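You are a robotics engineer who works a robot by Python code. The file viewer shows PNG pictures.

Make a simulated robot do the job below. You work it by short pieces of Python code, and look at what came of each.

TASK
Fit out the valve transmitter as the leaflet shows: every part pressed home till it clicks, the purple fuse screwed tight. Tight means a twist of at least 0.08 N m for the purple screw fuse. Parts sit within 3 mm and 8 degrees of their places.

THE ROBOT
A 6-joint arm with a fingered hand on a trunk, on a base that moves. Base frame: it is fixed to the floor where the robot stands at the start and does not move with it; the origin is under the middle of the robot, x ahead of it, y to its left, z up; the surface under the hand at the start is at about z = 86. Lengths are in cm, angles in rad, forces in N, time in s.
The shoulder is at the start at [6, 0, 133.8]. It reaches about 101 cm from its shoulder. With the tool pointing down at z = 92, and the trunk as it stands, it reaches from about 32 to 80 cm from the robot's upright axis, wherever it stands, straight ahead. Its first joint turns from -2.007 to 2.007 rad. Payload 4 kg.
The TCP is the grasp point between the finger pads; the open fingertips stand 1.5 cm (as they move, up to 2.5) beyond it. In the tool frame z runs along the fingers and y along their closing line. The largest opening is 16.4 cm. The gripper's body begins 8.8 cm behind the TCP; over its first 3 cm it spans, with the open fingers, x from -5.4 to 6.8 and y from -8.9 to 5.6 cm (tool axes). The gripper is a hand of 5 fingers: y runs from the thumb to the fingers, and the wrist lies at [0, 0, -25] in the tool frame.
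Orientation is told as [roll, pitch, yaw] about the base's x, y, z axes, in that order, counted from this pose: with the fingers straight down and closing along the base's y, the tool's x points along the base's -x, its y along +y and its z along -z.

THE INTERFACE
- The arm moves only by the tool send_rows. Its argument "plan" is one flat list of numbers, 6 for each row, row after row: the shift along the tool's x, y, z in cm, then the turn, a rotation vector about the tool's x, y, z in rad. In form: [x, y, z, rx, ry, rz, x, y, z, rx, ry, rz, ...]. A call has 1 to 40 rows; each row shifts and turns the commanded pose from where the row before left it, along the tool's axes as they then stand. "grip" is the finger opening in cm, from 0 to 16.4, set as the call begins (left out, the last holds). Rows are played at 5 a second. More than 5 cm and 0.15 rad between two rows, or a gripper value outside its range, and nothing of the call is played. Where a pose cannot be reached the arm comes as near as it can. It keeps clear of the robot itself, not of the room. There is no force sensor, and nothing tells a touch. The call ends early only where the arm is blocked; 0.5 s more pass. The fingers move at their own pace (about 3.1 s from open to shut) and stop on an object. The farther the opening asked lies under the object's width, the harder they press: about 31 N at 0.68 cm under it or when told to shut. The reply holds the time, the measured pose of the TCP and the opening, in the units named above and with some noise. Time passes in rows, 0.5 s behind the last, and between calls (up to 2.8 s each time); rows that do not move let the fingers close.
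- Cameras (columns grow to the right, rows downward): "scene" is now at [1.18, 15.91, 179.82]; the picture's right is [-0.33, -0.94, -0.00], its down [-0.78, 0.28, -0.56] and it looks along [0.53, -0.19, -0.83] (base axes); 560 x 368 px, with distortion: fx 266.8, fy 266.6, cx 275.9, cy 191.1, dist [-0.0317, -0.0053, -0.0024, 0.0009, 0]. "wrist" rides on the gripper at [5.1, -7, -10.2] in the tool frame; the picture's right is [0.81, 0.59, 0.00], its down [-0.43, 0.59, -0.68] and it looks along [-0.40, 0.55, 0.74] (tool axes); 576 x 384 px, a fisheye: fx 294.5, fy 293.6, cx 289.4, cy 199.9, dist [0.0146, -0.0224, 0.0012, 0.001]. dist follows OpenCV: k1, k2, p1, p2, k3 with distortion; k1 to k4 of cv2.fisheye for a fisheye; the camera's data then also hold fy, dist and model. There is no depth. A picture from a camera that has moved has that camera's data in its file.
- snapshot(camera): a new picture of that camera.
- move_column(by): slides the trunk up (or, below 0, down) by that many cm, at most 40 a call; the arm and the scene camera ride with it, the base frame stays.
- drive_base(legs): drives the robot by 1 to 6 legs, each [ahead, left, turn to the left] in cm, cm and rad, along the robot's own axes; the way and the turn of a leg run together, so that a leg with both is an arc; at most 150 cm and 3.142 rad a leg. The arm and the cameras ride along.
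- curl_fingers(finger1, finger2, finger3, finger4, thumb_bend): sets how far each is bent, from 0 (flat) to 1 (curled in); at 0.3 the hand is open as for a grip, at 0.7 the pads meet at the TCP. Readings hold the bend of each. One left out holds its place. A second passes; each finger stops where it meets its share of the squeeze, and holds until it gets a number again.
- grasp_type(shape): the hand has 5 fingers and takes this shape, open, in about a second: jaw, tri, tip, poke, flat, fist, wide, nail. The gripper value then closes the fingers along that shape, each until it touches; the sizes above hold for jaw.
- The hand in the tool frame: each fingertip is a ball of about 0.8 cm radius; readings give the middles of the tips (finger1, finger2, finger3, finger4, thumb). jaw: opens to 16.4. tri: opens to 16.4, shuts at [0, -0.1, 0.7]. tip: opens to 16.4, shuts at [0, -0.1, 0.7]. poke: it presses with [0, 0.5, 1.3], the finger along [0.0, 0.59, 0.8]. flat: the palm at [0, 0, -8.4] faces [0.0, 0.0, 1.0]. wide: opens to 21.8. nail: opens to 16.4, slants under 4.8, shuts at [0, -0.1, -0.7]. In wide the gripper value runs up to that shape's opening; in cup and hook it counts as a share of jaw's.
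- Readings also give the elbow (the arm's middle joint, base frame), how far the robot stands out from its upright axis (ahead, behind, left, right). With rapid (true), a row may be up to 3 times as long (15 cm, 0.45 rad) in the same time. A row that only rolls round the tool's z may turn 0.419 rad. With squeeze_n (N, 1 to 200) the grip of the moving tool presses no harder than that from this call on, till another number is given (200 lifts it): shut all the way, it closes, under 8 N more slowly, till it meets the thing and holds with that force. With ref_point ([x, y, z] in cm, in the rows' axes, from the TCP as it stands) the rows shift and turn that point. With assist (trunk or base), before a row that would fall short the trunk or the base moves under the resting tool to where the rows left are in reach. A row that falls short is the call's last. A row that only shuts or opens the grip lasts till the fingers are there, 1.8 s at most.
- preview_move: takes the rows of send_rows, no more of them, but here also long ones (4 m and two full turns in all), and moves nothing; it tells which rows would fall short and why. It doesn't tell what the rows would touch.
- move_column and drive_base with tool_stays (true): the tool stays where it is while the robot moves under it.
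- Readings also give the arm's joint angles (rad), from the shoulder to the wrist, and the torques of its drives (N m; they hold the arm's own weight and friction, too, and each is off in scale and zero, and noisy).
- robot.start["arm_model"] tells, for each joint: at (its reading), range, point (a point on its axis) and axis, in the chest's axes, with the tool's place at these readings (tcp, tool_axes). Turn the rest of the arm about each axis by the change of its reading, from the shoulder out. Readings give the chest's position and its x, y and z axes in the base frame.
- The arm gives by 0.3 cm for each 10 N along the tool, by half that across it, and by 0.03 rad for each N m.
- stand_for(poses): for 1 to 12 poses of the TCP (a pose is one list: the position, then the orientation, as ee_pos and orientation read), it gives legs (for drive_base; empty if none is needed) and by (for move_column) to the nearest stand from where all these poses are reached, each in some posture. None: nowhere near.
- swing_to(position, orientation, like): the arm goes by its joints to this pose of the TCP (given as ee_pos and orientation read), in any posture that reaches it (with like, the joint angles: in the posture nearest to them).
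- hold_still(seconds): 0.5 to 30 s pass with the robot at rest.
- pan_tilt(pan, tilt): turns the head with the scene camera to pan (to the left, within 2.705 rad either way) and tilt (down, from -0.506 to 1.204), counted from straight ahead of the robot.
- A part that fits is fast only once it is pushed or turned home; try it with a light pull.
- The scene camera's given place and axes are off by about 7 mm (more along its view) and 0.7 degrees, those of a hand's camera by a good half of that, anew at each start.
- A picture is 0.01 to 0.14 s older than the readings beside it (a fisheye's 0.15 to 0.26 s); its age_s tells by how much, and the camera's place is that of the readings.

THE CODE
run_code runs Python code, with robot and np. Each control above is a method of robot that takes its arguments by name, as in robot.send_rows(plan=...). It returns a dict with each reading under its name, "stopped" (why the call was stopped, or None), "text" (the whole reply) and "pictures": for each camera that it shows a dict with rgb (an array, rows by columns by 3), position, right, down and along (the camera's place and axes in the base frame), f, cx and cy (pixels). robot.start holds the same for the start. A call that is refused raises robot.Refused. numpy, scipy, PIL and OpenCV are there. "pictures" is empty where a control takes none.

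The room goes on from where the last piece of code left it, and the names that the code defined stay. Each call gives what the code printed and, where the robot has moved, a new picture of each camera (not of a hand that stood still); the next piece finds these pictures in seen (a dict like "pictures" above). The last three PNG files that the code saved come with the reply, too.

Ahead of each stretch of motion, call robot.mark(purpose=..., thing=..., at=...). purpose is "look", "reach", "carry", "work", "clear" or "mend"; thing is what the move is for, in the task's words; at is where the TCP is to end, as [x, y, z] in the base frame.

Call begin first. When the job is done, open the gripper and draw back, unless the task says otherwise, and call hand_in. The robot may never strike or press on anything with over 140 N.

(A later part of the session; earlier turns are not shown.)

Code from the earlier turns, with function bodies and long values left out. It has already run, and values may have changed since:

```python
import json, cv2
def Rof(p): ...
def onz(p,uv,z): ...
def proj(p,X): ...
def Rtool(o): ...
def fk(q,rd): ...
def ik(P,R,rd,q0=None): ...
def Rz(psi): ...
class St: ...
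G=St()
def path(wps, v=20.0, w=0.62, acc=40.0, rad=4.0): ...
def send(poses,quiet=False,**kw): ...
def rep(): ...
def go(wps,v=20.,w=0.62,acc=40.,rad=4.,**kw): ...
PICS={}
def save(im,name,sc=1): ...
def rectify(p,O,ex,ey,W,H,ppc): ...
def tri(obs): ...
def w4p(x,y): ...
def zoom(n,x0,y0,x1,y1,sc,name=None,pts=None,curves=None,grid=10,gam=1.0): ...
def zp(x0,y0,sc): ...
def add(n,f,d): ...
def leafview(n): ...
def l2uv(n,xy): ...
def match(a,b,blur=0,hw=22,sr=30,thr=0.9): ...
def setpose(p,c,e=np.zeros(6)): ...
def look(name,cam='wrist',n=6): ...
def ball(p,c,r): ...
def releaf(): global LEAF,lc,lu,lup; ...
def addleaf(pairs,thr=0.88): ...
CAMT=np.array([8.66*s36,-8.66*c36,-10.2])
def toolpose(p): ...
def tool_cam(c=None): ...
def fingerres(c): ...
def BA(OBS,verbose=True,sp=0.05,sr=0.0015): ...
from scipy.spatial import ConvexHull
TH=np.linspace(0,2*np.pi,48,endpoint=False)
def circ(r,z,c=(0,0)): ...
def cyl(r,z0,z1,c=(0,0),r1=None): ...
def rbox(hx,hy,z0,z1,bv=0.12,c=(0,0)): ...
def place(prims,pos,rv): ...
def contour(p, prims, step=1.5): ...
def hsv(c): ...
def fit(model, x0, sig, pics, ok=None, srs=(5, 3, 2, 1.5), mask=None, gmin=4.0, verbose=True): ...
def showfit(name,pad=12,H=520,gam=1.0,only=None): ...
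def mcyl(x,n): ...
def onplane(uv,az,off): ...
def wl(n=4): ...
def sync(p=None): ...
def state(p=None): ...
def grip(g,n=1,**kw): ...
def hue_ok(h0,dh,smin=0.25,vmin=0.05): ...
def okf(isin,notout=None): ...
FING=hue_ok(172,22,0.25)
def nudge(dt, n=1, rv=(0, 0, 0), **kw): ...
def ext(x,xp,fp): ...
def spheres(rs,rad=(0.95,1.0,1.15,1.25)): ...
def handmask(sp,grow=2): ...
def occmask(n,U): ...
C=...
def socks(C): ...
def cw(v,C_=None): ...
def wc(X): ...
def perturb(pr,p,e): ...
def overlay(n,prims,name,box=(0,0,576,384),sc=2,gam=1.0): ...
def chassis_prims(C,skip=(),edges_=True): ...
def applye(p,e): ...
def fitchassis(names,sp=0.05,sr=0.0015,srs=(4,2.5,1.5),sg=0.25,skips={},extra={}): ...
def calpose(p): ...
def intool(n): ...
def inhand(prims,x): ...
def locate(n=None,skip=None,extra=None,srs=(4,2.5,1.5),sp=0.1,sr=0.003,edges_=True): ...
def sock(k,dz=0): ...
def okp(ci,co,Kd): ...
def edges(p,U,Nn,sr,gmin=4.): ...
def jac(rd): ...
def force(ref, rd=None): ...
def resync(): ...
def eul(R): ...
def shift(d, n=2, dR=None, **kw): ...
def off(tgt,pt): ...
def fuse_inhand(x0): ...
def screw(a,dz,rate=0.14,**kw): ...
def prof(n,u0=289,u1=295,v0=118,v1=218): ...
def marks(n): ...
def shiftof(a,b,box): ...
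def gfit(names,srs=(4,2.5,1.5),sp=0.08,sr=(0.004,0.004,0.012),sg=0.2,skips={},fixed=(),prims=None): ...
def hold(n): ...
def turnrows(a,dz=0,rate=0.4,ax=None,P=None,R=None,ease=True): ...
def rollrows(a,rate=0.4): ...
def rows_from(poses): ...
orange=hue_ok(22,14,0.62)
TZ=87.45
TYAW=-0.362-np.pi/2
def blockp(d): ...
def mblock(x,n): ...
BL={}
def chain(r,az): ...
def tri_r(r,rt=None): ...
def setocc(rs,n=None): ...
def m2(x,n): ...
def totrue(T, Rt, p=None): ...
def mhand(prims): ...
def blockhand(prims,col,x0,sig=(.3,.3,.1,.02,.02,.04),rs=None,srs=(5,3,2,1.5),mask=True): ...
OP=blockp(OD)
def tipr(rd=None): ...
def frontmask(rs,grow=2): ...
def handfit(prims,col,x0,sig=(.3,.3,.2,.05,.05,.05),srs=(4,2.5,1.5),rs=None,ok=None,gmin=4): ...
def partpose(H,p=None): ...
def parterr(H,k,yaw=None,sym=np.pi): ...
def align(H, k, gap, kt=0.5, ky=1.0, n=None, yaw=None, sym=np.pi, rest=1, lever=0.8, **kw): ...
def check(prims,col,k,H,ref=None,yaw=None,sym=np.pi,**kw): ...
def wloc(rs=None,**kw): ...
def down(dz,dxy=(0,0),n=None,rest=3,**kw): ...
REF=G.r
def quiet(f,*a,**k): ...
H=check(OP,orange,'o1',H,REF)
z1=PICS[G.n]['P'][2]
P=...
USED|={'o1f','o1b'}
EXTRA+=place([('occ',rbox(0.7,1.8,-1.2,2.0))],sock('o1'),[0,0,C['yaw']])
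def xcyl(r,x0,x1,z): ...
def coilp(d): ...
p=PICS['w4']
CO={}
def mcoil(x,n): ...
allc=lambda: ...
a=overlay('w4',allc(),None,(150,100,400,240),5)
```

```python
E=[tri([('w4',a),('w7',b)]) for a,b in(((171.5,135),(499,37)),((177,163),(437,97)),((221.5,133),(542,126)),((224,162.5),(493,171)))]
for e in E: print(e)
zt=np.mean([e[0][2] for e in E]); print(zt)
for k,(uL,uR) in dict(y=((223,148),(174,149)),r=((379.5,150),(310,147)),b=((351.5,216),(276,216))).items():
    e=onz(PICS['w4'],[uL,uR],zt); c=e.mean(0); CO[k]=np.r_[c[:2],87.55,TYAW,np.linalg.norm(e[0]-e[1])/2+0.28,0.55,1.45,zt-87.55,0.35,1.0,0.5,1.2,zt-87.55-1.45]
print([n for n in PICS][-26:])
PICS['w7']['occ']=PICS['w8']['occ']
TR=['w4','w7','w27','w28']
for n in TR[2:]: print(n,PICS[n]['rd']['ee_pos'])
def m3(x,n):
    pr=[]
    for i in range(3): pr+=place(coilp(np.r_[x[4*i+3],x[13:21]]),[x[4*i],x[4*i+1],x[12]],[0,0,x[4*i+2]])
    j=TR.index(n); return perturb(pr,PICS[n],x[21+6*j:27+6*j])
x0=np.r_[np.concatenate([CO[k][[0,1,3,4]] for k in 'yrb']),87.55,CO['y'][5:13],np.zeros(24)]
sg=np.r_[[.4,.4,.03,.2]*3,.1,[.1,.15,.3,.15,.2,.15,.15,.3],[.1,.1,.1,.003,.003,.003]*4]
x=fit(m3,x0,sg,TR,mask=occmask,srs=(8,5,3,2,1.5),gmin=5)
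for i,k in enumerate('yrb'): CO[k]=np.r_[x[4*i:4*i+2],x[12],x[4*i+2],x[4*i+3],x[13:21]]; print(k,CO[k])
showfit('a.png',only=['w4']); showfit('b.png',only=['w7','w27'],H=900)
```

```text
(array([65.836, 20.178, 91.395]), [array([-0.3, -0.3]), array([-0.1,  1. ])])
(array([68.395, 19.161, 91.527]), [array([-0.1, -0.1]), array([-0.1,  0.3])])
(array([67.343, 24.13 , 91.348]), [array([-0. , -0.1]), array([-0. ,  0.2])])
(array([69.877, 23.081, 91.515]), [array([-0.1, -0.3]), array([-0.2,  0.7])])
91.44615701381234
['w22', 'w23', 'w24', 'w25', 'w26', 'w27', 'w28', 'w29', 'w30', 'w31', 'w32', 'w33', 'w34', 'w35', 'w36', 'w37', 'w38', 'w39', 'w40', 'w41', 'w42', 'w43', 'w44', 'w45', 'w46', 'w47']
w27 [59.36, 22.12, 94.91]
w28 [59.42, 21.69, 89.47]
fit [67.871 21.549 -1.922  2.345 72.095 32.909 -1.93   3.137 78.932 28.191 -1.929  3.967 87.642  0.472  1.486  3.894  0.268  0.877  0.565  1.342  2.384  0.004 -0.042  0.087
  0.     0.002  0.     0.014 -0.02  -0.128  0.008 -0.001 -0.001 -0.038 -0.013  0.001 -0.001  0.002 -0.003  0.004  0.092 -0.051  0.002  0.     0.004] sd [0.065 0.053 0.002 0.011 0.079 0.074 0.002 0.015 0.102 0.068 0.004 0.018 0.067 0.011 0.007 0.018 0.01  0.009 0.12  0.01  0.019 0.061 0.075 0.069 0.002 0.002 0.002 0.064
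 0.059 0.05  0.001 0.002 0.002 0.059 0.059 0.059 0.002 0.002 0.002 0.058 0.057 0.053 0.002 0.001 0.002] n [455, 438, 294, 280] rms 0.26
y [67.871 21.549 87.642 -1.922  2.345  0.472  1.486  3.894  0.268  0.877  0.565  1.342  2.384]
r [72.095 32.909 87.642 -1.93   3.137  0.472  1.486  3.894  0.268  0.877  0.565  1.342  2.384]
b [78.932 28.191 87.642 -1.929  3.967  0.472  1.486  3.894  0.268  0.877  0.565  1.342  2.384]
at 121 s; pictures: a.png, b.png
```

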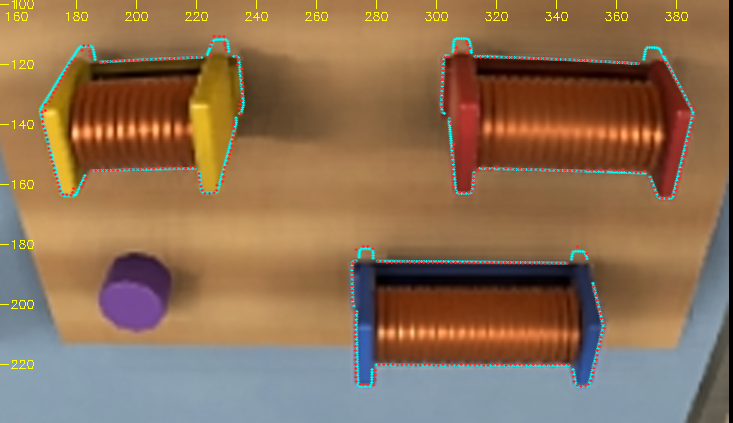

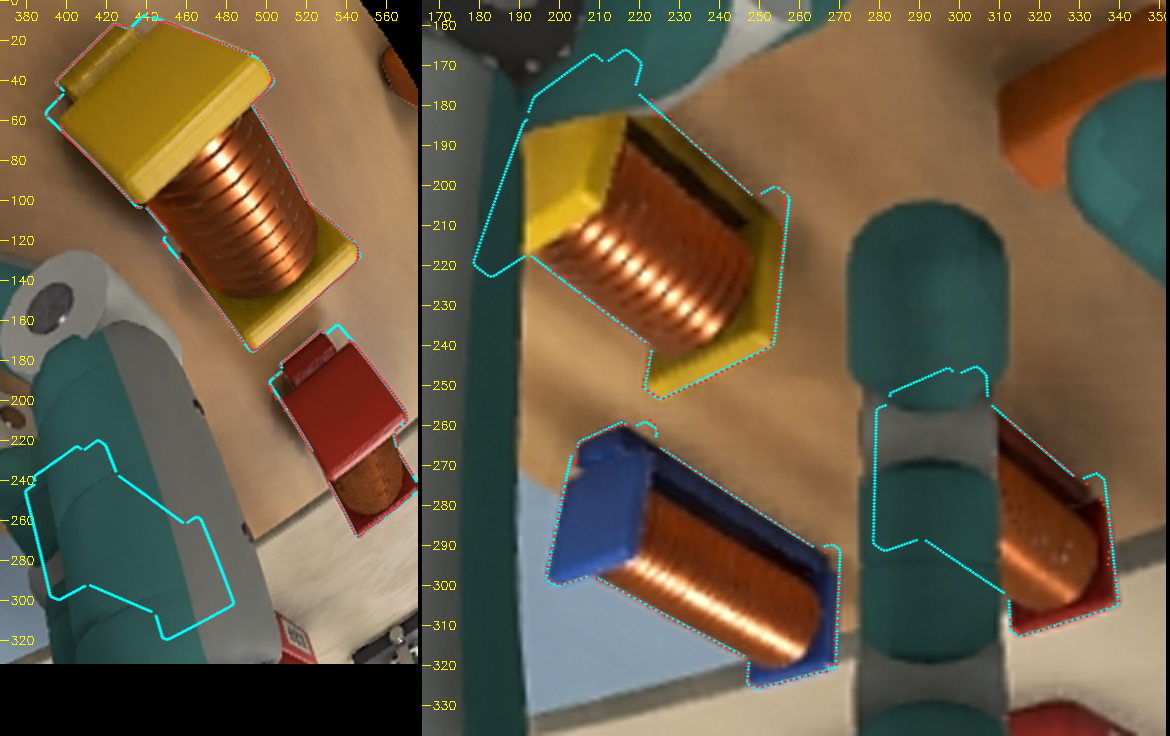

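```python
def coilp(d):
    a,ft,fw,fh,bl,bw,bh,wr,wz=d
    return [('hull',rbox(ft/2,fw,fh-2*fw,fh,0.1,(-a+ft/2,0))),('hull',rbox(ft/2,fw,fh-2*fw,fh,0.1,(a-ft/2,0))),('hull',rbox(a+bl,bw,0,bh,0.08)),('hull',xcyl(wr,-a+ft,a-ft,wz))]
x[19]=0.85
x=fit(m3,x,sg*0.5,TR,mask=occmask,srs=(3,2,1.5),gmin=5,verbose=False)
for i,k in enumerate('yrb'): CO[k]=np.r_[x[4*i:4*i+2],x[12],x[4*i+2],x[4*i+3],x[13:21]]; print(k,CO[k])
WORLD={}
def wbox(k,c,yaw,hx,hy,z0,z1): WORLD[k]=('box',np.array(c[:2]),yaw,hx,hy,z0,z1)
def wcyl(k,c,r,z0,z1): WORLD[k]=('cyl',np.array(c[:2]),r,z0,z1)
def sdf(o,X):
    if o[0]=='box':
        c,s_=np.cos(o[2]),np.sin(o[2]); d=X[:,:2]-o[1]; q=np.c_[np.abs(d@[c,s_])-o[3],np.abs(d@[-s_,c])-o[4],np.abs(X[:,2]-(o[5]+o[6])/2)-(o[6]-o[5])/2]
    else: q=np.c_[np.linalg.norm(X[:,:2]-o[1],axis=1)-o[2],np.abs(X[:,2]-(o[3]+o[4])/2)-(o[4]-o[3])/2]
    return np.linalg.norm(np.maximum(q,0),axis=1)+np.minimum(q.max(1),0)
BODY=np.array([[3.6*np.cos(a),3.6*np.sin(a),z,2.2,5] for a in np.linspace(0,2*np.pi,12,endpoint=False) for z in(-10.6,-13)]+[[0,0,-10.6,2.2,5]]+[[CAMT[0]*k,CAMT[1]*k,-10.6-dz,1.6,6] for k,dz in((1.02,0),(0.9,1.5),(0.75,3))])
FAT=(0.85,0.95,1.05,1.1)
def clear(P,R,rs,skip=(),top=3):
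    sp=np.r_[spheres(rs if np.ndim(rs) else [rs]*5,FAT),BODY]; X=sp[:,:3]@R.T+P; out=[]
    for k,o in WORLD.items():
        if k in skip: continue
        d=sdf(o,X)-sp[:,3]; i=d.argmin(); out.append((round(float(d[i]),2),k,int(sp[i,4])))
    return sorted(out)[:top]
wbox('chassis',cw([0,0,0]),C['yaw'],21,10,86,C['cz']); wbox('trafo',cw([-16.7,6.6,0]),C['yaw'],3.2,2.8,90,98.4)
for k,v in socks(C).items(): wcyl('s'+k,cw([v[0],v[1],0]),v[2],91,C['cz']+1.2)
wcyl('fuse',sock('p'),1.25,92,94.9); wbox('O1',sock('o1'),C['yaw'],0.67,1.77,93,95.2)
for k in CO: wbox('coil'+k,CO[k],CO[k][3],CO[k][4],1.5,87,91.55)
BL['g1'][:3]=[65.7,38.56,87.57]; BL['g2'][:3]=[63.62,32.92,87.57]
wbox('to1',BL['o1'],BL['o1'][3],.67,1.77,87,89.55)
for k in('g1','g2'): wbox('t'+k,BL[k],-1.927,.65,1.4,87,90.8)
def tri_rs(r,idle): return [idle,r,r,idle,r]
for k,z in(('o1',89.3),('g2',90.3),('g1',90.3)):
    for psi in(-0.356,-0.356-np.pi):
        print('tray',k,round(psi,2),[clear(np.r_[BL[k][:2],z],Rz(psi),tri_rs(2.4,i),('t'+k,),2) for i in(10.6,11.85)])
for k,z in(('o2',94.8),('g1',95.8),('g2',95.8)):
    if k=='g2': wbox('G1',sock('g1'),C['yaw'],.65,1.4,93,96.45)
    for psi in(-0.31,-0.31-np.pi):
        print('chas',k,round(psi,2),[clear(np.r_[sock(k)[:2],z],Rz(psi),tri_rs(2.2,i),('s'+k+'f','s'+k+'b'),2) for i in(10.6,11.85)])
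del WORLD['G1']
```

```text
y [67.885 21.539 87.649 -1.922  2.371  0.517  1.483  3.874  0.236  0.899  0.5    0.846  2.383]
r [72.093 32.89  87.649 -1.929  3.158  0.517  1.483  3.874  0.236  0.899  0.5    0.846  2.383]
b [78.925 28.174 87.649 -1.928  3.982  0.517  1.483  3.874  0.236  0.899  0.5    0.846  2.383]
tray o1 -0.36 [[(-1.0, 'coily', 3), (1.28, 'tg2', 2)], [(-0.02, 'coily', 3), (1.28, 'tg2', 2)]]
tray o1 -3.5 [[(0.12, 'tg2', 4), (1.72, 'coilr', 0)], [(0.12, 'tg2', 4), (1.67, 'coilr', 0)]]
tray g2 -0.36 [[(1.31, 'to1', 4), (1.54, 'tg1', 1)], [(1.31, 'to1', 4), (1.54, 'tg1', 1)]]
tray g2 -3.5 [[(-0.63, 'coilr', 0), (0.55, 'tg1', 4)], [(0.55, 'tg1', 4), (0.58, 'coilr', 0)]]
tray g1 -0.36 [[(-0.64, 'coilr', 3), (0.55, 'tg2', 4)], [(0.55, 'tg2', 4), (0.57, 'coilr', 3)]]
tray g1 -3.5 [[(1.54, 'tg2', 1), (2.15, 'coilr', 0)], [(1.54, 'tg2', 1), (2.75, 'coilr', 0)]]
chas o2 -0.31 [[(0.69, 'O1', 1), (1.06, 'chassis', 4)], [(0.69, 'O1', 1), (1.06, 'chassis', 4)]]
chas o2 -3.45 [[(-0.05, 'O1', 4), (1.06, 'chassis', 4)], [(-0.05, 'O1', 4), (1.06, 'chassis', 4)]]
chas g1 -0.31 [[(-0.3, 'trafo', 3), (1.45, 'sg2b', 4)], [(-1.49, 'trafo', 3), (1.45, 'sg2b', 4)]]
chas g1 -3.45 [[(0.64, 'trafo', 0), (1.84, 'sg2b', 1)], [(0.57, 'trafo', 0), (1.84, 'sg2b', 1)]]
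chas g2 -0.31 [[(0.15, 'G1', 1), (1.84, 'sg1b', 2)], [(0.15, 'G1', 1), (1.84, 'sg1b', 2)]]
chas g2 -3.45 [[(-0.73, 'G1', 4), (-0.31, 'trafo', 0)], [(-1.5, 'trafo', 0), (-0.73, 'G1', 4)]]
at 121 s; pictures: none, as the robot has not moved
```

```python
x[18]=0.85; x[19]=1.342
x=fit(m3,x,sg*0.5,TR,mask=occmask,srs=(3,2,1.5),gmin=5,verbose=False)
for i,k in enumerate('yrb'): CO[k]=np.r_[x[4*i:4*i+2],x[12],x[4*i+2],x[4*i+3],x[13:21]]
print(CO['y'])
def checkpath(ps,rs,skip=(),held=None):
    best=(9,)
    P0,R0_=G.P,G.R
    for i,(P,R) in enumerate(ps):
        for t in(0.33,0.66,1):
            Pi=P0+(P-P0)*t; c=clear(Pi,R,rs,skip,1)[0]
            if held is not None:
                X=held[:,:3]@R.T+Pi
                for k,o in WORLD.items():
                    if k not in skip: c=min(c,(round(float((sdf(o,X)-held[:,3]).min()),2),k,'part'),key=lambda a:a[0])
            if c[0]<best[0]: best=c+(i,)
        P0=P
    return best
def settle(ps,n=3): return ps+ps[-1:]*n
gold=hue_ok(40,16,0.68)
b=BL['g2']; RB=Rz(-0.356); T=np.r_[b[:2],95.3]; a=G.P.copy()
robot.mark(purpose='reach',thing='gold block',at=[b[0],b[1],90.4])
ps=path([(a+[0,0,8.5],G.R),([57,20,102.5],RB),(T+[0,-0.5,4],RB),(T,RB)],rad=5)
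print(checkpath(ps,tri_rs(2.3,11.85),('O1',)),checkpath(ps,tri_rs(2.3,10.6),('O1',)))
send(settle(ps)); p=wl(); setocc(tipr()); n1=G.n
def m2(x,n):
    pr=place(blockp(x[0:3]),[x[3],x[4],x[9]],[0,0,x[5]])+place(blockp(x[0:3]),[x[6],x[7],x[9]],[0,0,x[8]])
    return pr if n!='w4' else [(k,X+x[10:13]) for k,X in pr]
x=fit(m2,[0.64,1.39,3.2,b[0],b[1],-1.927,65.7,38.56,-1.927,87.6,0,0,0],[.05,.05,.3,.4,.4,.03,.4,.4,.03,.1,.12,.12,.1],['w4',n1],ok=okf(gold,FING),mask=occmask,srs=(7,4,2.5,1.5))
showfit('a.png',H=700); GD=x[:3]; BL['g2']=np.r_[x[3:5],x[9],x[5],GD]; BL['g1']=np.r_[x[6:8],x[9],x[8],GD]
```

```text
[67.865 21.537 87.653 -1.922  2.366  0.511  1.483  3.87   0.228  0.889  0.821  1.33   2.386]
(0.63, 'so1f', 1, 0) (0.63, 'so1f', 1, 0)
t 126.2 ee [63.4, 33.21, 95.19] [-0.01, -0.005, -0.351] err [-0.22  0.29 -0.11] [-11.  -1.   5.] grip 2.98 q [-0.855, 0.857, 0.0, 1.784, -0.016, 0.503, -0.691]
fit [ 0.635  1.373  3.152 63.631 32.736 -1.931 65.729 38.417 -1.923 87.653 -0.024  0.173 -0.244] sd [0.009 0.01  0.042 0.039 0.024 0.009 0.048 0.052 0.01  0.091 0.024 0.027 0.065] n [133, 110] rms 0.31
at 126 s; pictures: scene, wrist, a.png
```

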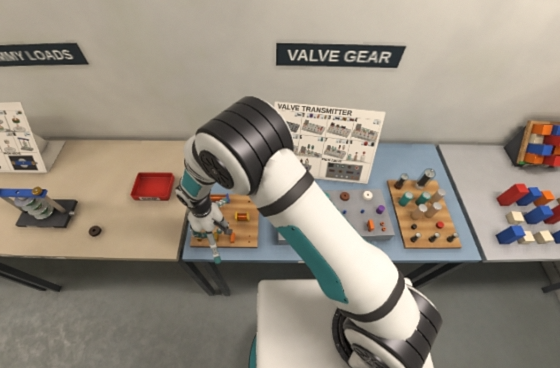

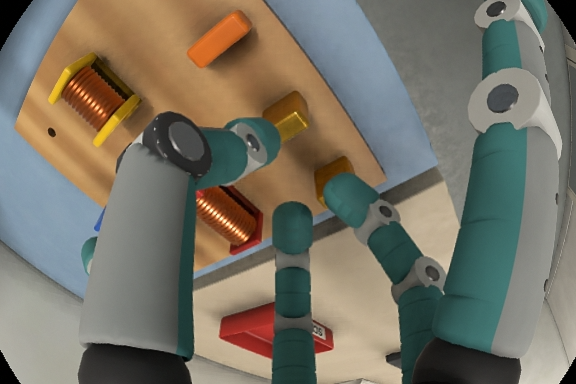

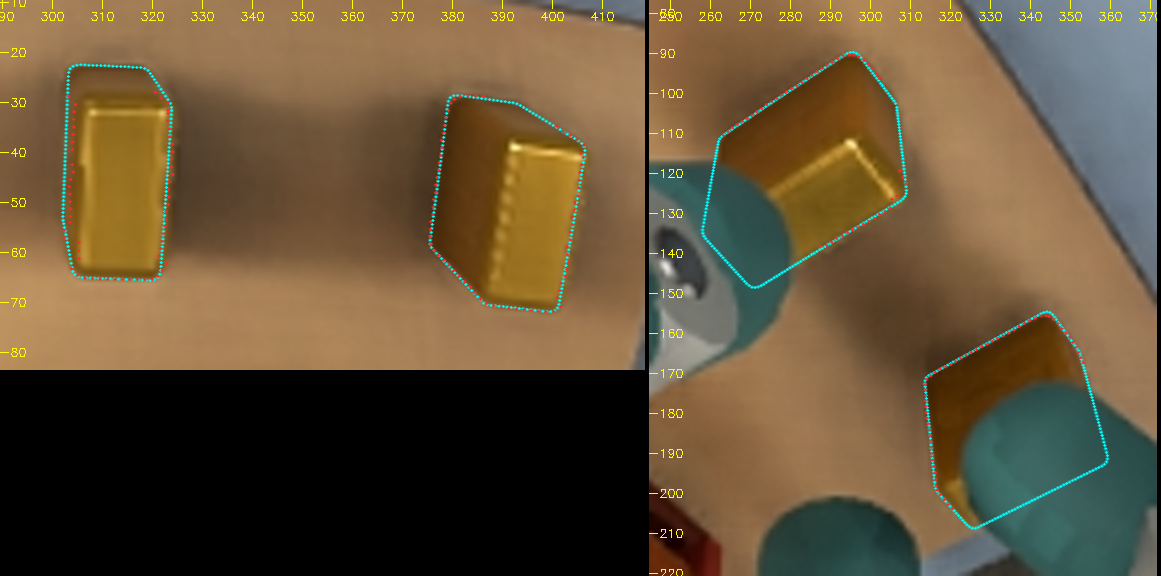

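```python
b=BL['g2']; RB=Rz(b[3]+np.pi/2); T=b[:3]-RB@np.array([0,-0.12,2.95])
Pc,Rc=totrue(T,RB)
ps=path([(Pc+[0,0,2.4],Rc),(Pc,Rc)],v=9,acc=20,rad=1.2); send(settle(ps,2))
p=wl(); setocc(tipr()); q=intool(G.n); q['occ']=frontmask(tipr())
x=fit(lambda x,_:inhand(blockp(x[6:9]),x),np.r_[0,-0.12,2.95,0,0,np.pi/2,GD],[.3,.3,.06,.003,.003,.03,.02,.02,.05],[q],ok=okf(gold),mask=occmask,srs=(5,3,2,1.5)); GD=x[6:9]; GP=blockp(GD); H=x[:6]; showfit('a.png')
```

```text
t 127.7 ee [63.62, 32.59, 90.49] [0.0, -0.003, -0.35] err [-0.15  0.04 -0.17] [-10.  -4.  11.] grip 2.98 q [-0.841, 0.962, 0.0, 1.742, -0.003, 0.433, -0.714]
fit [ 0.149  0.182  2.947  0.    -0.001  1.564  0.643  1.354  3.186] sd [0.022 0.033 0.055 0.003 0.003 0.008 0.009 0.009 0.028] n [103] rms 0.26
at 128 s; pictures: scene, wrist, a.png
```

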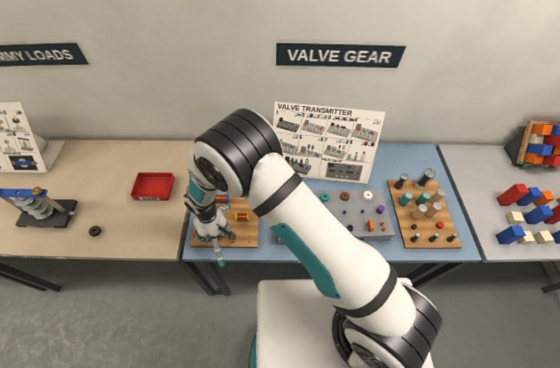

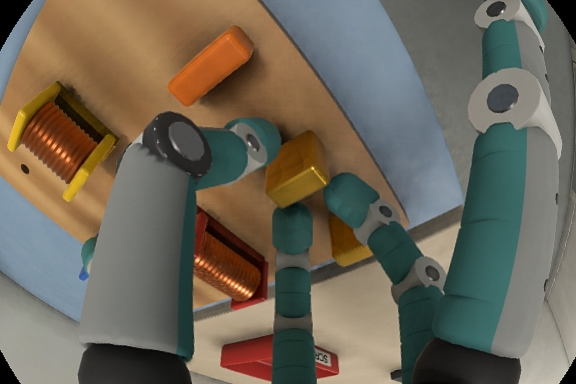

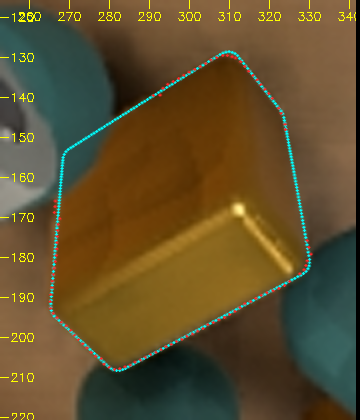

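```python
nudge([0.15,0.28,0],1)
grip(0.0,1); print(G.r['grip_width'],G.r['fingertips'])
del WORLD['tg2']
robot.mark(purpose='carry',thing='gold block',at=sock('g2',2.8).tolist())
a=G.P.copy(); Rq=G.R.copy(); p=PICS[G.n]
RS=Rz(C['yaw']+np.pi/2); T=sock('g2',2.0)-RS@np.array([0,0,2.8]); Pc,Rc=totrue(T,RS)
ps=path([(a+[0,0,2.2],Rq)],v=6,acc=25); send(ps,quiet=True)
HG=np.array([[sx,0,z,0.65] for sx in(-0.75,0.75) for z in(2.2,3.3)])
ps=path([(a+[-0.5,-0.5,9.5],Rq),(Pc+[0.5,3,2.5],Rc),(Pc,Rc)],rad=4,v=16); print(checkpath(ps,tri_rs(1.7,10.6),held=HG),checkpath(ps,tri_rs(1.7,11.85)))
send(settle(ps,4)); REF=G.r
H=check(GP,gold,'g2',[0,0,2.8,0,0,np.pi/2]); showfit('a.png'); overlay(G.n,G.vis,'b.png')
```

```text
1.24 [[10.37, -3.35, -0.34], [0.65, 1.1, 0.57], [-0.58, 1.02, 0.58], [-10.33, -3.28, -0.26], [-0.03, -1.3, 0.55]]
(0.96, 'sg2b', 'part', 13) (1.92, 'trafo', 3, 12)
t 134.9 ee [54.78, 4.47, 98.32] [0.003, 0.0, -0.317] err [0.12 0.16 0.14] [-7. -7. -0.] grip 1.21 q [-0.253, 0.569, 0.0, 2.304, 0.017, 0.267, -1.358]
fit [ 0.066  0.138 -0.117  0.    -0.001 -0.005] sd [0.014 0.016 0.015 0.001 0.001 0.   ] n [881] rms 0.36
w50 P [54.787  4.614 98.298] [ 0.005  0.    -0.322] P-cmd [0.123 0.307 0.122] rot [-5.3 -7.2 -5.3] grip 1.21
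fit [-0.065  0.075  2.875 -0.01   0.004  1.559] sd [0.115 0.058 0.105 0.019 0.033 0.022] n [55] rms 0.25
>> foot-socket [0.35  0.28  2.141] tilt/yaw [ 0.012 -0.008 -0.   ] F  tips [[0.69, 0.98, 0.62], [-0.67, 1.07, 0.64], [-0.03, -1.3, 0.55]]
at 135 s; pictures: scene, wrist, a.png, b.png
```

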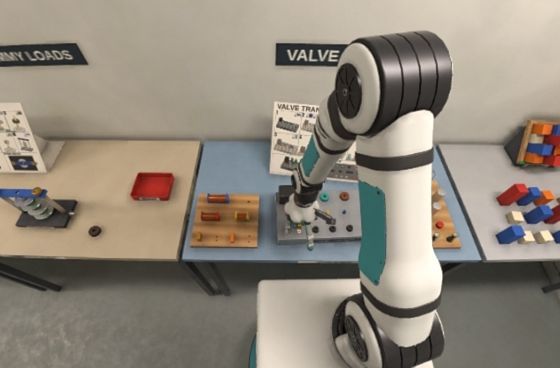

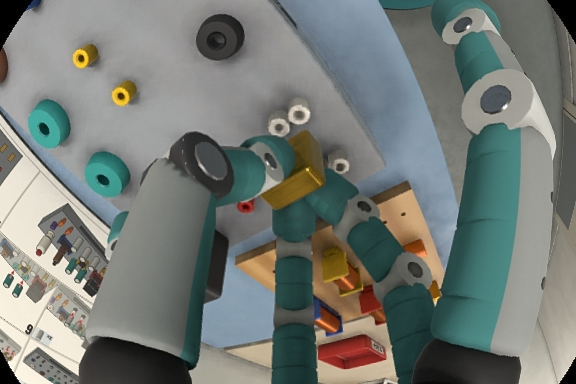

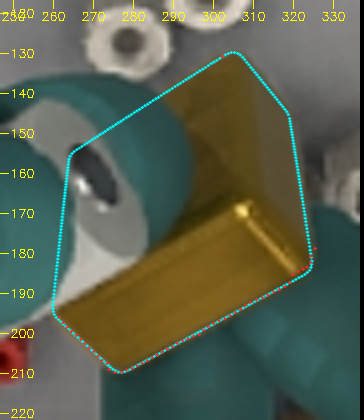

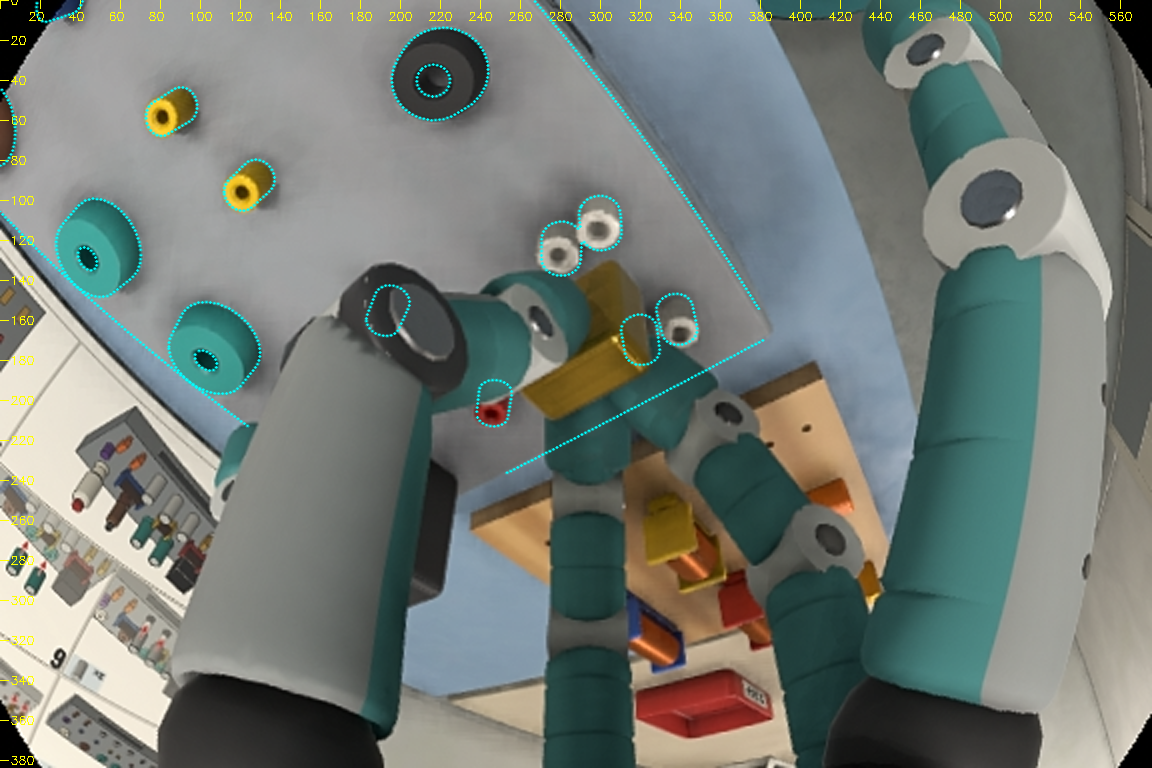

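```python
def addpartmask(prims,H,n=None,grow=3):
    q=tool_cam(); m=np.zeros((384,576),np.uint8)
    for k,X in inhand(prims,H):
        if k=='hull': uv=proj(q,X); cv2.fillConvexPoly(m,uv[ConvexHull(uv).vertices].round().astype(np.int32),1)
    m=cv2.dilate(m,np.ones((2*grow+1,)*2,np.uint8))>0; p=PICS[n or G.n]; p['occ']=p['occ']|m
addpartmask(GP,H)
for n in('w29','w31','w47'): addpartmask(OP,[0.02,-0.03,1.58,0,0,1.57],n)
SK={n:('p',) for n in('w12','w13','w14','w15','w17','w18','w29','w31')}; SK['w47']=('p','o1f','o1b'); SK['w50']=('p','o1f','o1b')
MAP=['w0','w1','w4','w8','w10','w13','w14','w15','w18','w29','w31','w47','w50']
gfit(MAP,srs=(2.5,1.5,1.2),skips=SK,sg=0.1)
gold2=hue_ok(42,18,0.35)
H=handfit(GP,gold2,H); showfit('a.png'); print(parterr(H,'g2'))
overlay(G.n,chassis_prims(C,USED),'b.png',(240,80,380,200),8)
```

```text
w0 [-0.05  0.1  -0.01] [ 1.5  3.2 -2.4] 599 med 0.22 [ 25.884 -40.129 113.773]
w1 [0.   0.02 0.  ] [ 2.6  1.8 -1.5] 668 med 0.22 [ 23.305 -36.877 113.764]
w4 [-0.   -0.05  0.04] [0.  2.5 5.3] 210 med 0.18 [ 66.161  30.228 101.449]
w8 [ 0.1  -0.1   0.04] [ 1.2  4.4 -2. ] 727 med 0.23 [ 51.123 -27.556 101.836]
w10 [0.02 0.05 0.17] [ 0.3  3.8 -2. ] 698 med 0.21 [ 51.254 -27.453  95.748]
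w13 [-0.08 -0.16  0.04] [ 2.3  1.7 25. ] 872 med 0.22 [ 51.225 -27.38   94.88 ]
w14 [0.08 0.12 0.1 ] [ 7.9  7.3 16.5] 595 med 0.23 [ 51.351 -27.41   94.854]
w15 [ 0.18  0.04 -0.12] [ 6.9  1.5 21.7] 848 med 0.27 [ 51.209 -27.434  94.78 ]
w18 [-0.06  0.05 -0.1 ] [-0.9  4.7 -9.2] 690 med 0.21 [ 51.214 -27.547  94.551]
w29 [-0.2  -0.14  0.04] [ 0.5  0.1 -1.7] 887 med 0.18 [ 46.7   -19.845  98.117]
w31 [-0.11 -0.05 -0.01] [-1.5 -1.3 -0.3] 884 med 0.18 [ 46.63  -20.058  96.235]
w47 [ 0.05  0.06 -0.1 ] [-0.6 -0.5 -0.8] 891 med 0.18 [ 46.739 -20.143  94.796]
w50 [ 0.07  0.05 -0.1 ] [ 1.6 -1.7 -0.8] 869 med 0.24 [54.779  4.574 98.331]
{'cx': 56.856, 'cy': -10.77, 'cz': 92.094, 'yaw': -1.88, 'L': 41.995, 'D': 19.891, 'yF': -6.792, 'yM': -0.254, 'yB': 6.69, 'xt1': -8.604, 'xt2': -2.377, 'xbr': 5.454, 'xwh': 14.511, 'xr': -14.626, 'xy': -4.093, 'xb': 7.458, 'xp': 17.522, 'xg1': -18.026, 'xg2': -13.647, 'xk1': -7.58, 'xk2': -1.384, 'xk3': 4.868, 'xo1': 12.013, 'xo2': 17.047, 'dr': 2.594, 'dy': 1.809, 'db': 3.433, 'dg': 0.713, 'do': 1.11, 'rt': 1.868, 'rbr': 1.852, 'rwh': 1.873, 'rp': 1.272, 'rk': 1.248, 'rs': 0.612, 'hB': 1.167, 'hp': 1.095, 'hk': 1.178, 'hs': 1.22, 'ip': 0.44, 'ik': 0.5, 'iB': 0.489, 'is_': 0.25, 'tp': 0.159}
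fit [ 0.02  -0.01   2.714 -0.03   0.007  1.565] sd [0.014 0.025 0.04  0.01  0.006 0.01 ] n [98] rms 0.26
(array([0.221, 0.289, 2.302]), array([ 0.024, -0.024, -0.002]))
at 135 s; pictures: a.png, b.png
```

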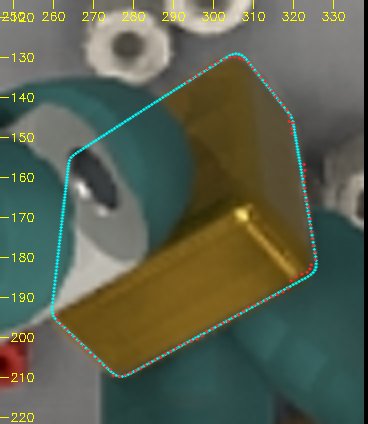

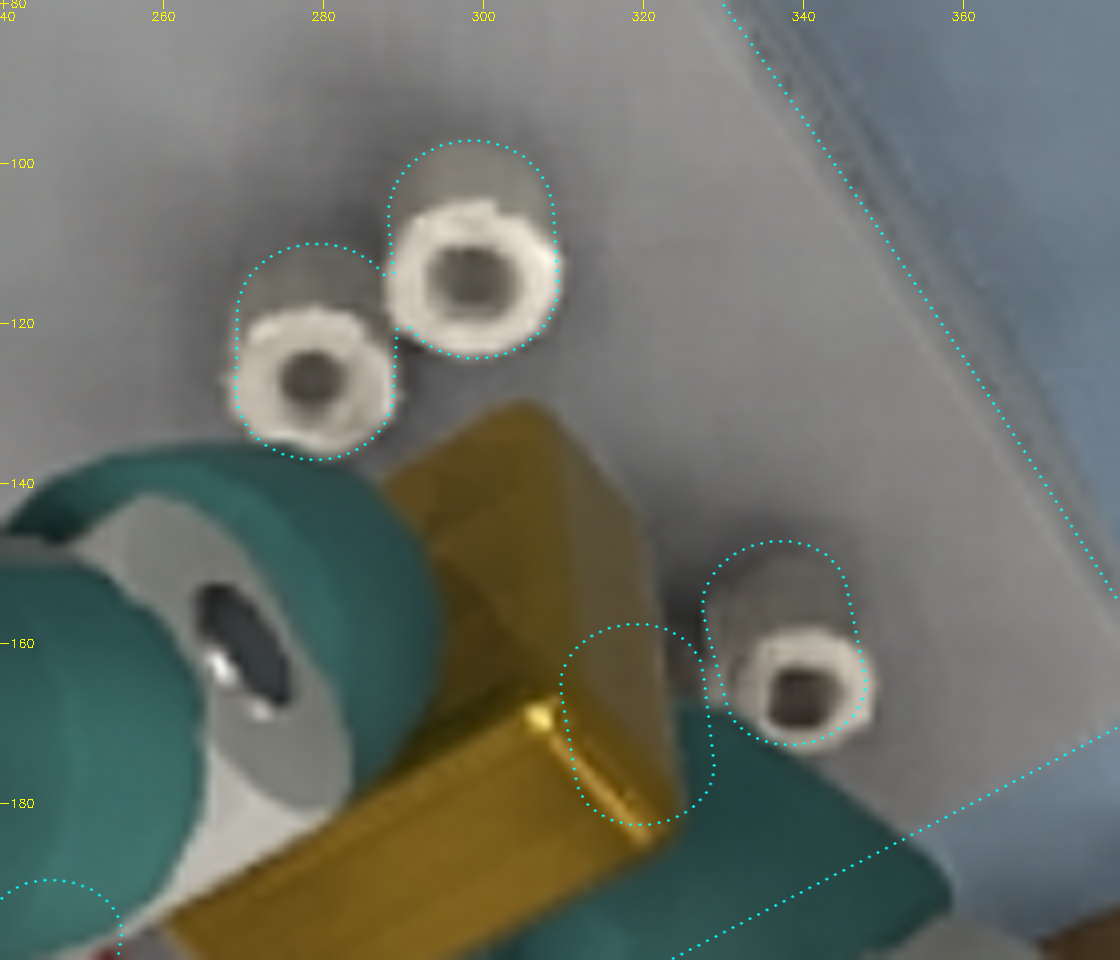

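```python
def check(prims,col,k,H,ref=None,yaw=None,sym=np.pi,rs=None,**kw):
    p=wl(); rs=np.maximum(tipr(),1.5) if rs is None else rs; setocc(rs); H=quiet(handfit,prims,col,H,**kw); hf=(G.fit,G.model); addpartmask(prims,H)
    P,R=quiet(locate,srs=(6,4,2.5,1.5)); nl=len(G.fit[0][1]); G.fit,G.model=hf; e,w=parterr(H,k,yaw,sym); G.defl=P-G.P; G.e=e; G.F=force(ref) if ref else np.zeros(3)
    print(G.n,'H',H.round(3),'n',len(hf[0][0][1]),nl,'| foot-socket',e.round(3),'tilt/yaw',w.round(3),'| P-cmd',G.defl.round(2),'F',G.F.round(1),'grip',G.r['grip_width']); return H
def insert(prims,col,k,H,gap0=1.3,gap1=0.3,press=0.55,seat=-0.06,kt=0.8,tol=0.25,**kw):
    ys={a:kw[a] for a in('yaw','sym') if a in kw}
    align(H,k,gap0,kt=kt,rest=3,**ys); G.ref=G.r
    H=check(prims,col,k,H,**kw); G.free=G.defl.copy()
    if np.hypot(*G.e[:2])>tol: print('too far off'); return H,False
    down(G.e[2]-gap1,-G.e[:2]); H=check(prims,col,k,H,G.ref,**kw)
    if G.e[2]>gap1+0.22 or G.F[2]<-7: print('blocked'); return H,False
    return H,True
def presshome(prims,col,k,H,press=0.55,seat=-0.06,**kw):
    if abs(G.F[2])<3: G.free=G.defl.copy()
    down(G.e[2]-seat+press); return check(prims,col,k,H,G.ref,**kw)
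def pulltest(prims,col,k,H,pull=0.11,**kw):
    e0=G.e[2]; d=G.defl[2]-G.free[2]; down(-(d*1.13+pull),n=3)
    H=check(prims,col,k,H,G.ref,**kw); print('pull: give %.2f, part rose %.2f'%(G.defl[2]-G.free[2],G.e[2]-e0)); return H
H,ok=insert(GP,gold2,'g2',H)
if ok:
    robot.mark(purpose='work',thing='gold block',at=sock('g2',2.7).tolist())
    H=presshome(GP,gold2,'g2',H)
zoom(G.n,230,100,350,225,7,'a.png',gam=0.7)
```

```text
w51 H [ 0.038 -0.074  2.667 -0.025  0.     1.559] n 104 858 | foot-socket [-0.1   -0.05   1.302] tilt/yaw [-0.001 -0.001  0.01 ] | P-cmd [0.06 0.27 0.11] F [0. 0. 0.] grip 1.22
w52 H [ 0.038 -0.074  2.682 -0.025  0.006  1.552] n 102 858 | foot-socket [0.006 0.008 0.173] tilt/yaw [0.003 0.003 0.016] | P-cmd [ 0.07  0.28 -0.01] F [-0.5  0.4  2.1] grip 1.22
w53 H [ 0.018 -0.068  2.62  -0.035  0.008  1.547] n 104 848 | foot-socket [ 0.021 -0.006 -0.041] tilt/yaw [ 0.009 -0.005  0.021] | P-cmd [0.06 0.27 0.5 ] F [  1.1   1.1 -12.4] grip 1.29
at 139 s; pictures: scene, wrist, a.png
```

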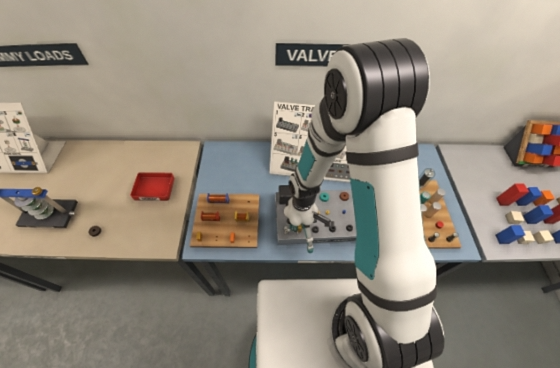

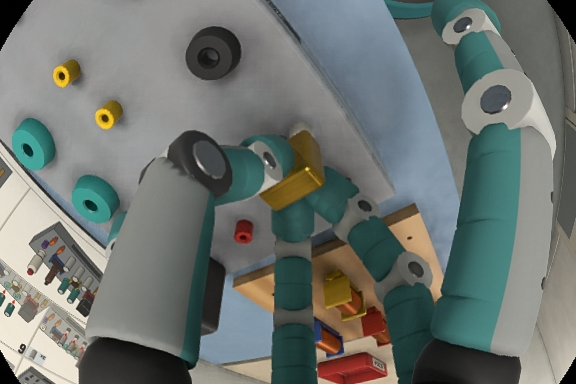

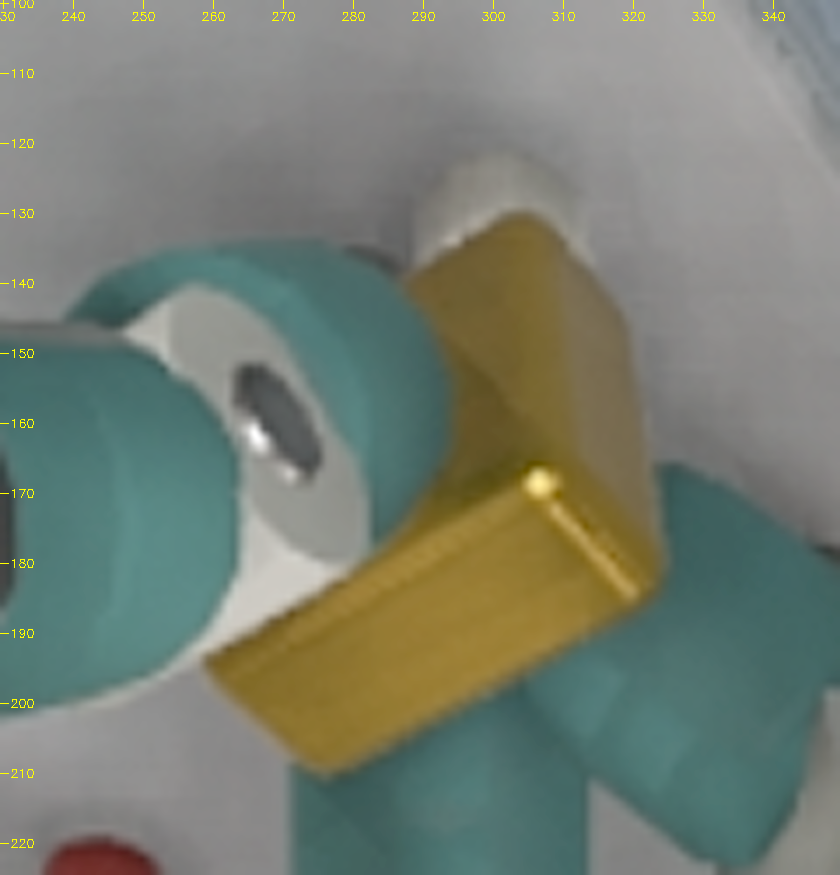

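```python
G.free[2]=0.05
H=pulltest(GP,gold2,'g2',H,pull=0.10)
```

```text
w54 H [-0.016 -0.051  2.71  -0.049  0.009  1.542] n 102 843 | foot-socket [ 0.016 -0.002 -0.044] tilt/yaw [ 0.016 -0.015  0.026] | P-cmd [ 0.02  0.26 -0.02] F [-0.4 -0.1  4.9] grip 1.29
pull: give -0.07, part rose -0.00
at 141 s; pictures: scene, wrist
```

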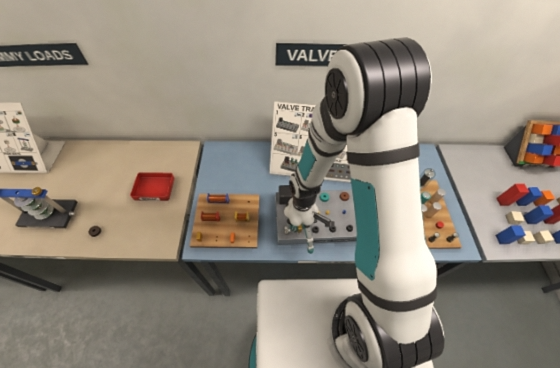

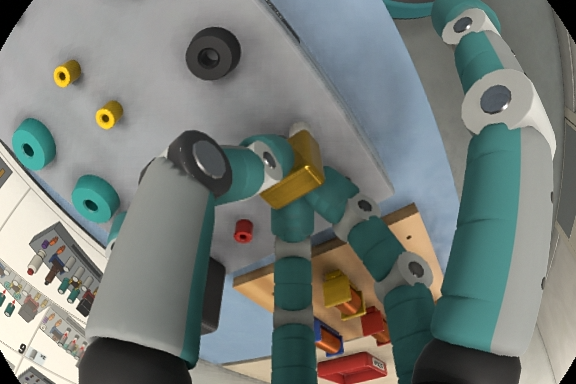

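```python
def release(g,dz=0.12,dxy=(0,0),n=3):
    return send([(G.P+[dxy[0]*t,dxy[1]*t,-dz],G.R) for t in np.linspace(0,1,n)**2],grip=g,quiet=True)
robot.mark(purpose='clear',thing='gold block',at=(G.P+[0,0,5.5]).tolist())
release(2.6); print(G.r['grip_width'])
USED|={'g2f','g2b'}; EXTRA+=place([('occ',rbox(0.7,1.4,-1.2,3.2))],sock('g2'),[0,0,C['yaw']]); wbox('G2',sock('g2'),C['yaw'],.64,1.36,93,96.45)
b=BL['g1']; RB=Rz(-0.356-np.pi); T=np.r_[b[:2],95.6]; a=G.P.copy()
robot.mark(purpose='reach',thing='gold block',at=[b[0],b[1],90.6])
ps=path([(a+[0,0,3.5],G.R),(a+[1,3,6.5],Rz(-0.55)),([61,24,102],Rz(-2.1)),(T+[0,-0.5,3.5],RB),(T,RB)],rad=4,w=0.72)
print(checkpath(ps,tri_rs(2.1,11.85),('G2',)),checkpath(ps,tri_rs(2.1,10.6),('G2',)))
send(settle(ps,4),grip=3.0) if False else send(settle(ps,4))
p=wl(); setocc(tipr())
x=fit(mblock,np.r_[b[:2],87.6,-1.927,GD],[.4,.4,.05,.02,0,0,0],[G.n],ok=okf(gold,FING),mask=occmask,srs=(8,5,2.5,1.5)); showfit('a.png',pad=25); BL['g1']=x
```

```text
2.78
(1.48, 'sg2b', 2, 0) (1.48, 'sg2b', 2, 0)
t 148.0 ee [65.57, 38.58, 95.37] [0.008, 0.004, 2.79] err [-0.16  0.16 -0.23] [-9. -1.  4.] grip 2.75 q [-0.918, 0.927, 0.0, 1.613, -0.009, 0.602, 2.506]
fit [65.39  38.222 87.604 -1.925  0.643  1.354  3.186] sd [0.018 0.017 0.049 0.01  0.    0.    0.   ] n [55] rms 0.20
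at 148 s; pictures: scene, wrist, a.png
```

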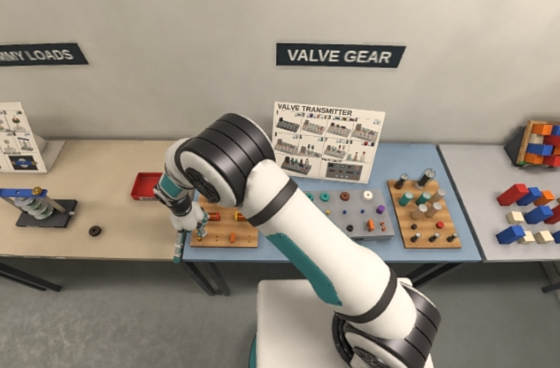

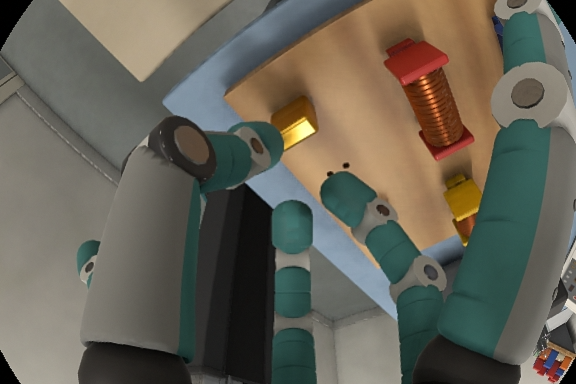

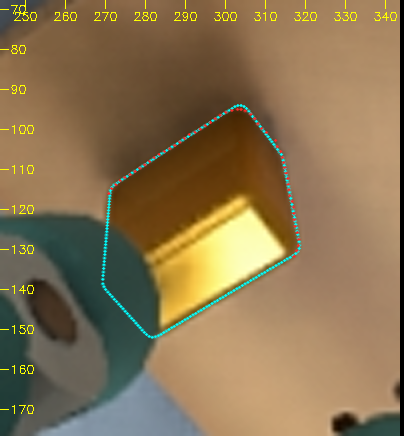

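```python
def grasp_down(b,RB,Hb,prims,col,x0,tol=0.1,up=2.4,sig=(.3,.3,.08,.003,.003,.03),rs=None):
    T=np.array(b[:3])-RB@np.array(Hb); Pc,Rc=totrue(T,RB)
    ps=path([(Pc+[0,0,up],Rc),(Pc,Rc)],v=9,acc=20,rad=1.2); send(settle(ps,3),quiet=True)
    p=wl(); setocc(tipr()); H=handfit(prims,col,x0,sig=sig,srs=(7,4,2.5,1.5),rs=rs); d=H[:3]-Hb; print('off',d.round(2)); return H,d
b=BL['g1']; RB=Rz(b[3]-np.pi/2); Hb=np.array([0,-0.12,2.95])
H,d=grasp_down(b,RB,Hb,GP,gold,np.r_[Hb,0,0,np.pi/2]); showfit('a.png')
if np.abs(d).max()<0.45:
    if np.hypot(*d[:2])>0.12: nudge([d[0],d[1],0],1)
    grip(0.0,1); print(G.r['grip_width'],G.r['fingertips'])
    del WORLD['tg1']
    robot.mark(purpose='carry',thing='gold block',at=sock('g1',2.7).tolist())
    a=G.P.copy(); Rq=G.R.copy()
    RS=Rz(C['yaw']-np.pi/2); T=sock('g1',2.1)-RS@np.array([0,0,2.7]); Pc,Rc=totrue(T,RS)
    send(path([(a+[0,0,2.2],Rq)],v=6,acc=25),quiet=True)
    ps=path([(a+[-1,-1.5,9.5],Rq),(Pc+[0.5,3,2],Rc),(Pc,Rc)],rad=4,v=16); c1,c2=checkpath(ps,tri_rs(1.7,10.6),held=HG),checkpath(ps,tri_rs(1.7,11.85)); print(c1,c2)
    if min(c1[0],c2[0])>0.6:
        send(settle(ps,4)); H=check(GP,gold2,'g1',[0,0,2.7,0,0,np.pi/2]); showfit('a.png'); overlay(G.n,G.vis,'b.png')
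```

```text
fit [ 0.012 -0.13   3.011 -0.001  0.001  1.594] sd [0.014 0.023 0.035 0.003 0.003 0.009] n [103] rms 0.39
off [ 0.01 -0.01  0.06]
1.35 [[10.38, -3.42, -0.26], [0.73, 1.24, 0.56], [-0.64, 1.18, 0.48], [-10.49, -3.38, -0.45], [-0.03, -1.28, 0.53]]
(0.51, 'trafo', 0, 13) (1.02, 'trafo', 0, 13)
at 153 s; pictures: scene, wrist, a.png
```

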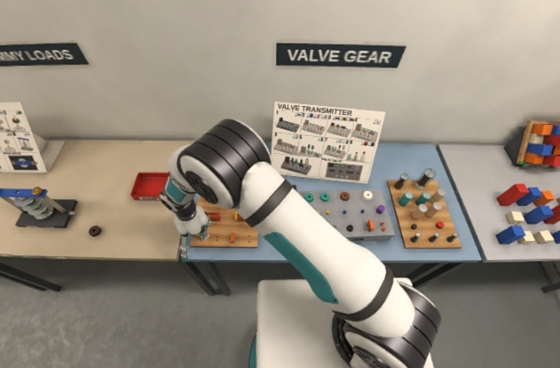

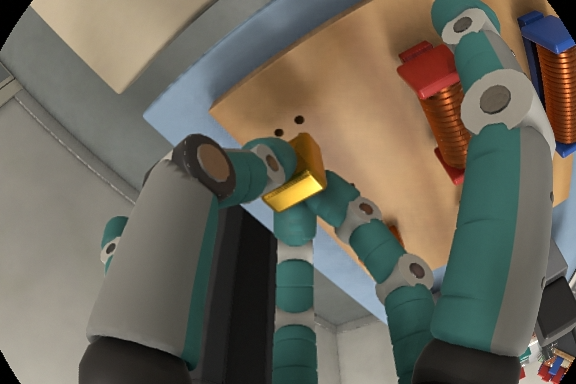

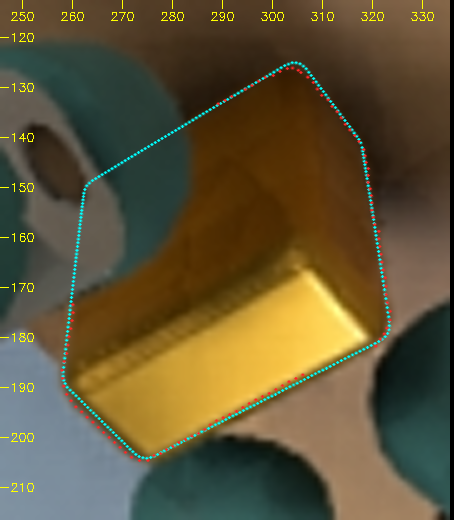

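```python
Pc2=Pc+[0.12,0.4,0.2]
ps=path([(a+[-1,-1.5,9.5],Rq),(Pc2+[0.5,3,2],Rc),(Pc2,Rc)],rad=4,v=16); print(checkpath(ps,tri_rs(1.7,10.6),held=HG),checkpath(ps,tri_rs(1.7,11.85)))
send(settle(ps,4)); H=check(GP,gold2,'g1',[0,0,2.7,0,0,np.pi/2]); showfit('a.png'); overlay(G.n,G.vis,'b.png')
```

```text
(0.92, 'trafo', 0, 13) (1.48, 'trafo', 0, 13)
t 156.3 ee [56.1, 9.05, 98.56] [-0.006, -0.002, 2.831] err [0.07 0.28 0.13] [-2. -1.  0.] grip 1.4 q [-0.374, 0.578, 0.0, 2.271, 0.017, 0.29, 1.897]
w57 H [-0.001 -0.053  2.541 -0.055 -0.012  1.588] n 101 349 | foot-socket [0.385 0.717 2.504] tilt/yaw [-0.007  0.051 -0.022] | P-cmd [ 0.23  0.36 -0.07] F [0. 0. 0.] grip 1.4
at 156 s; pictures: scene, wrist, a.png, b.png
```

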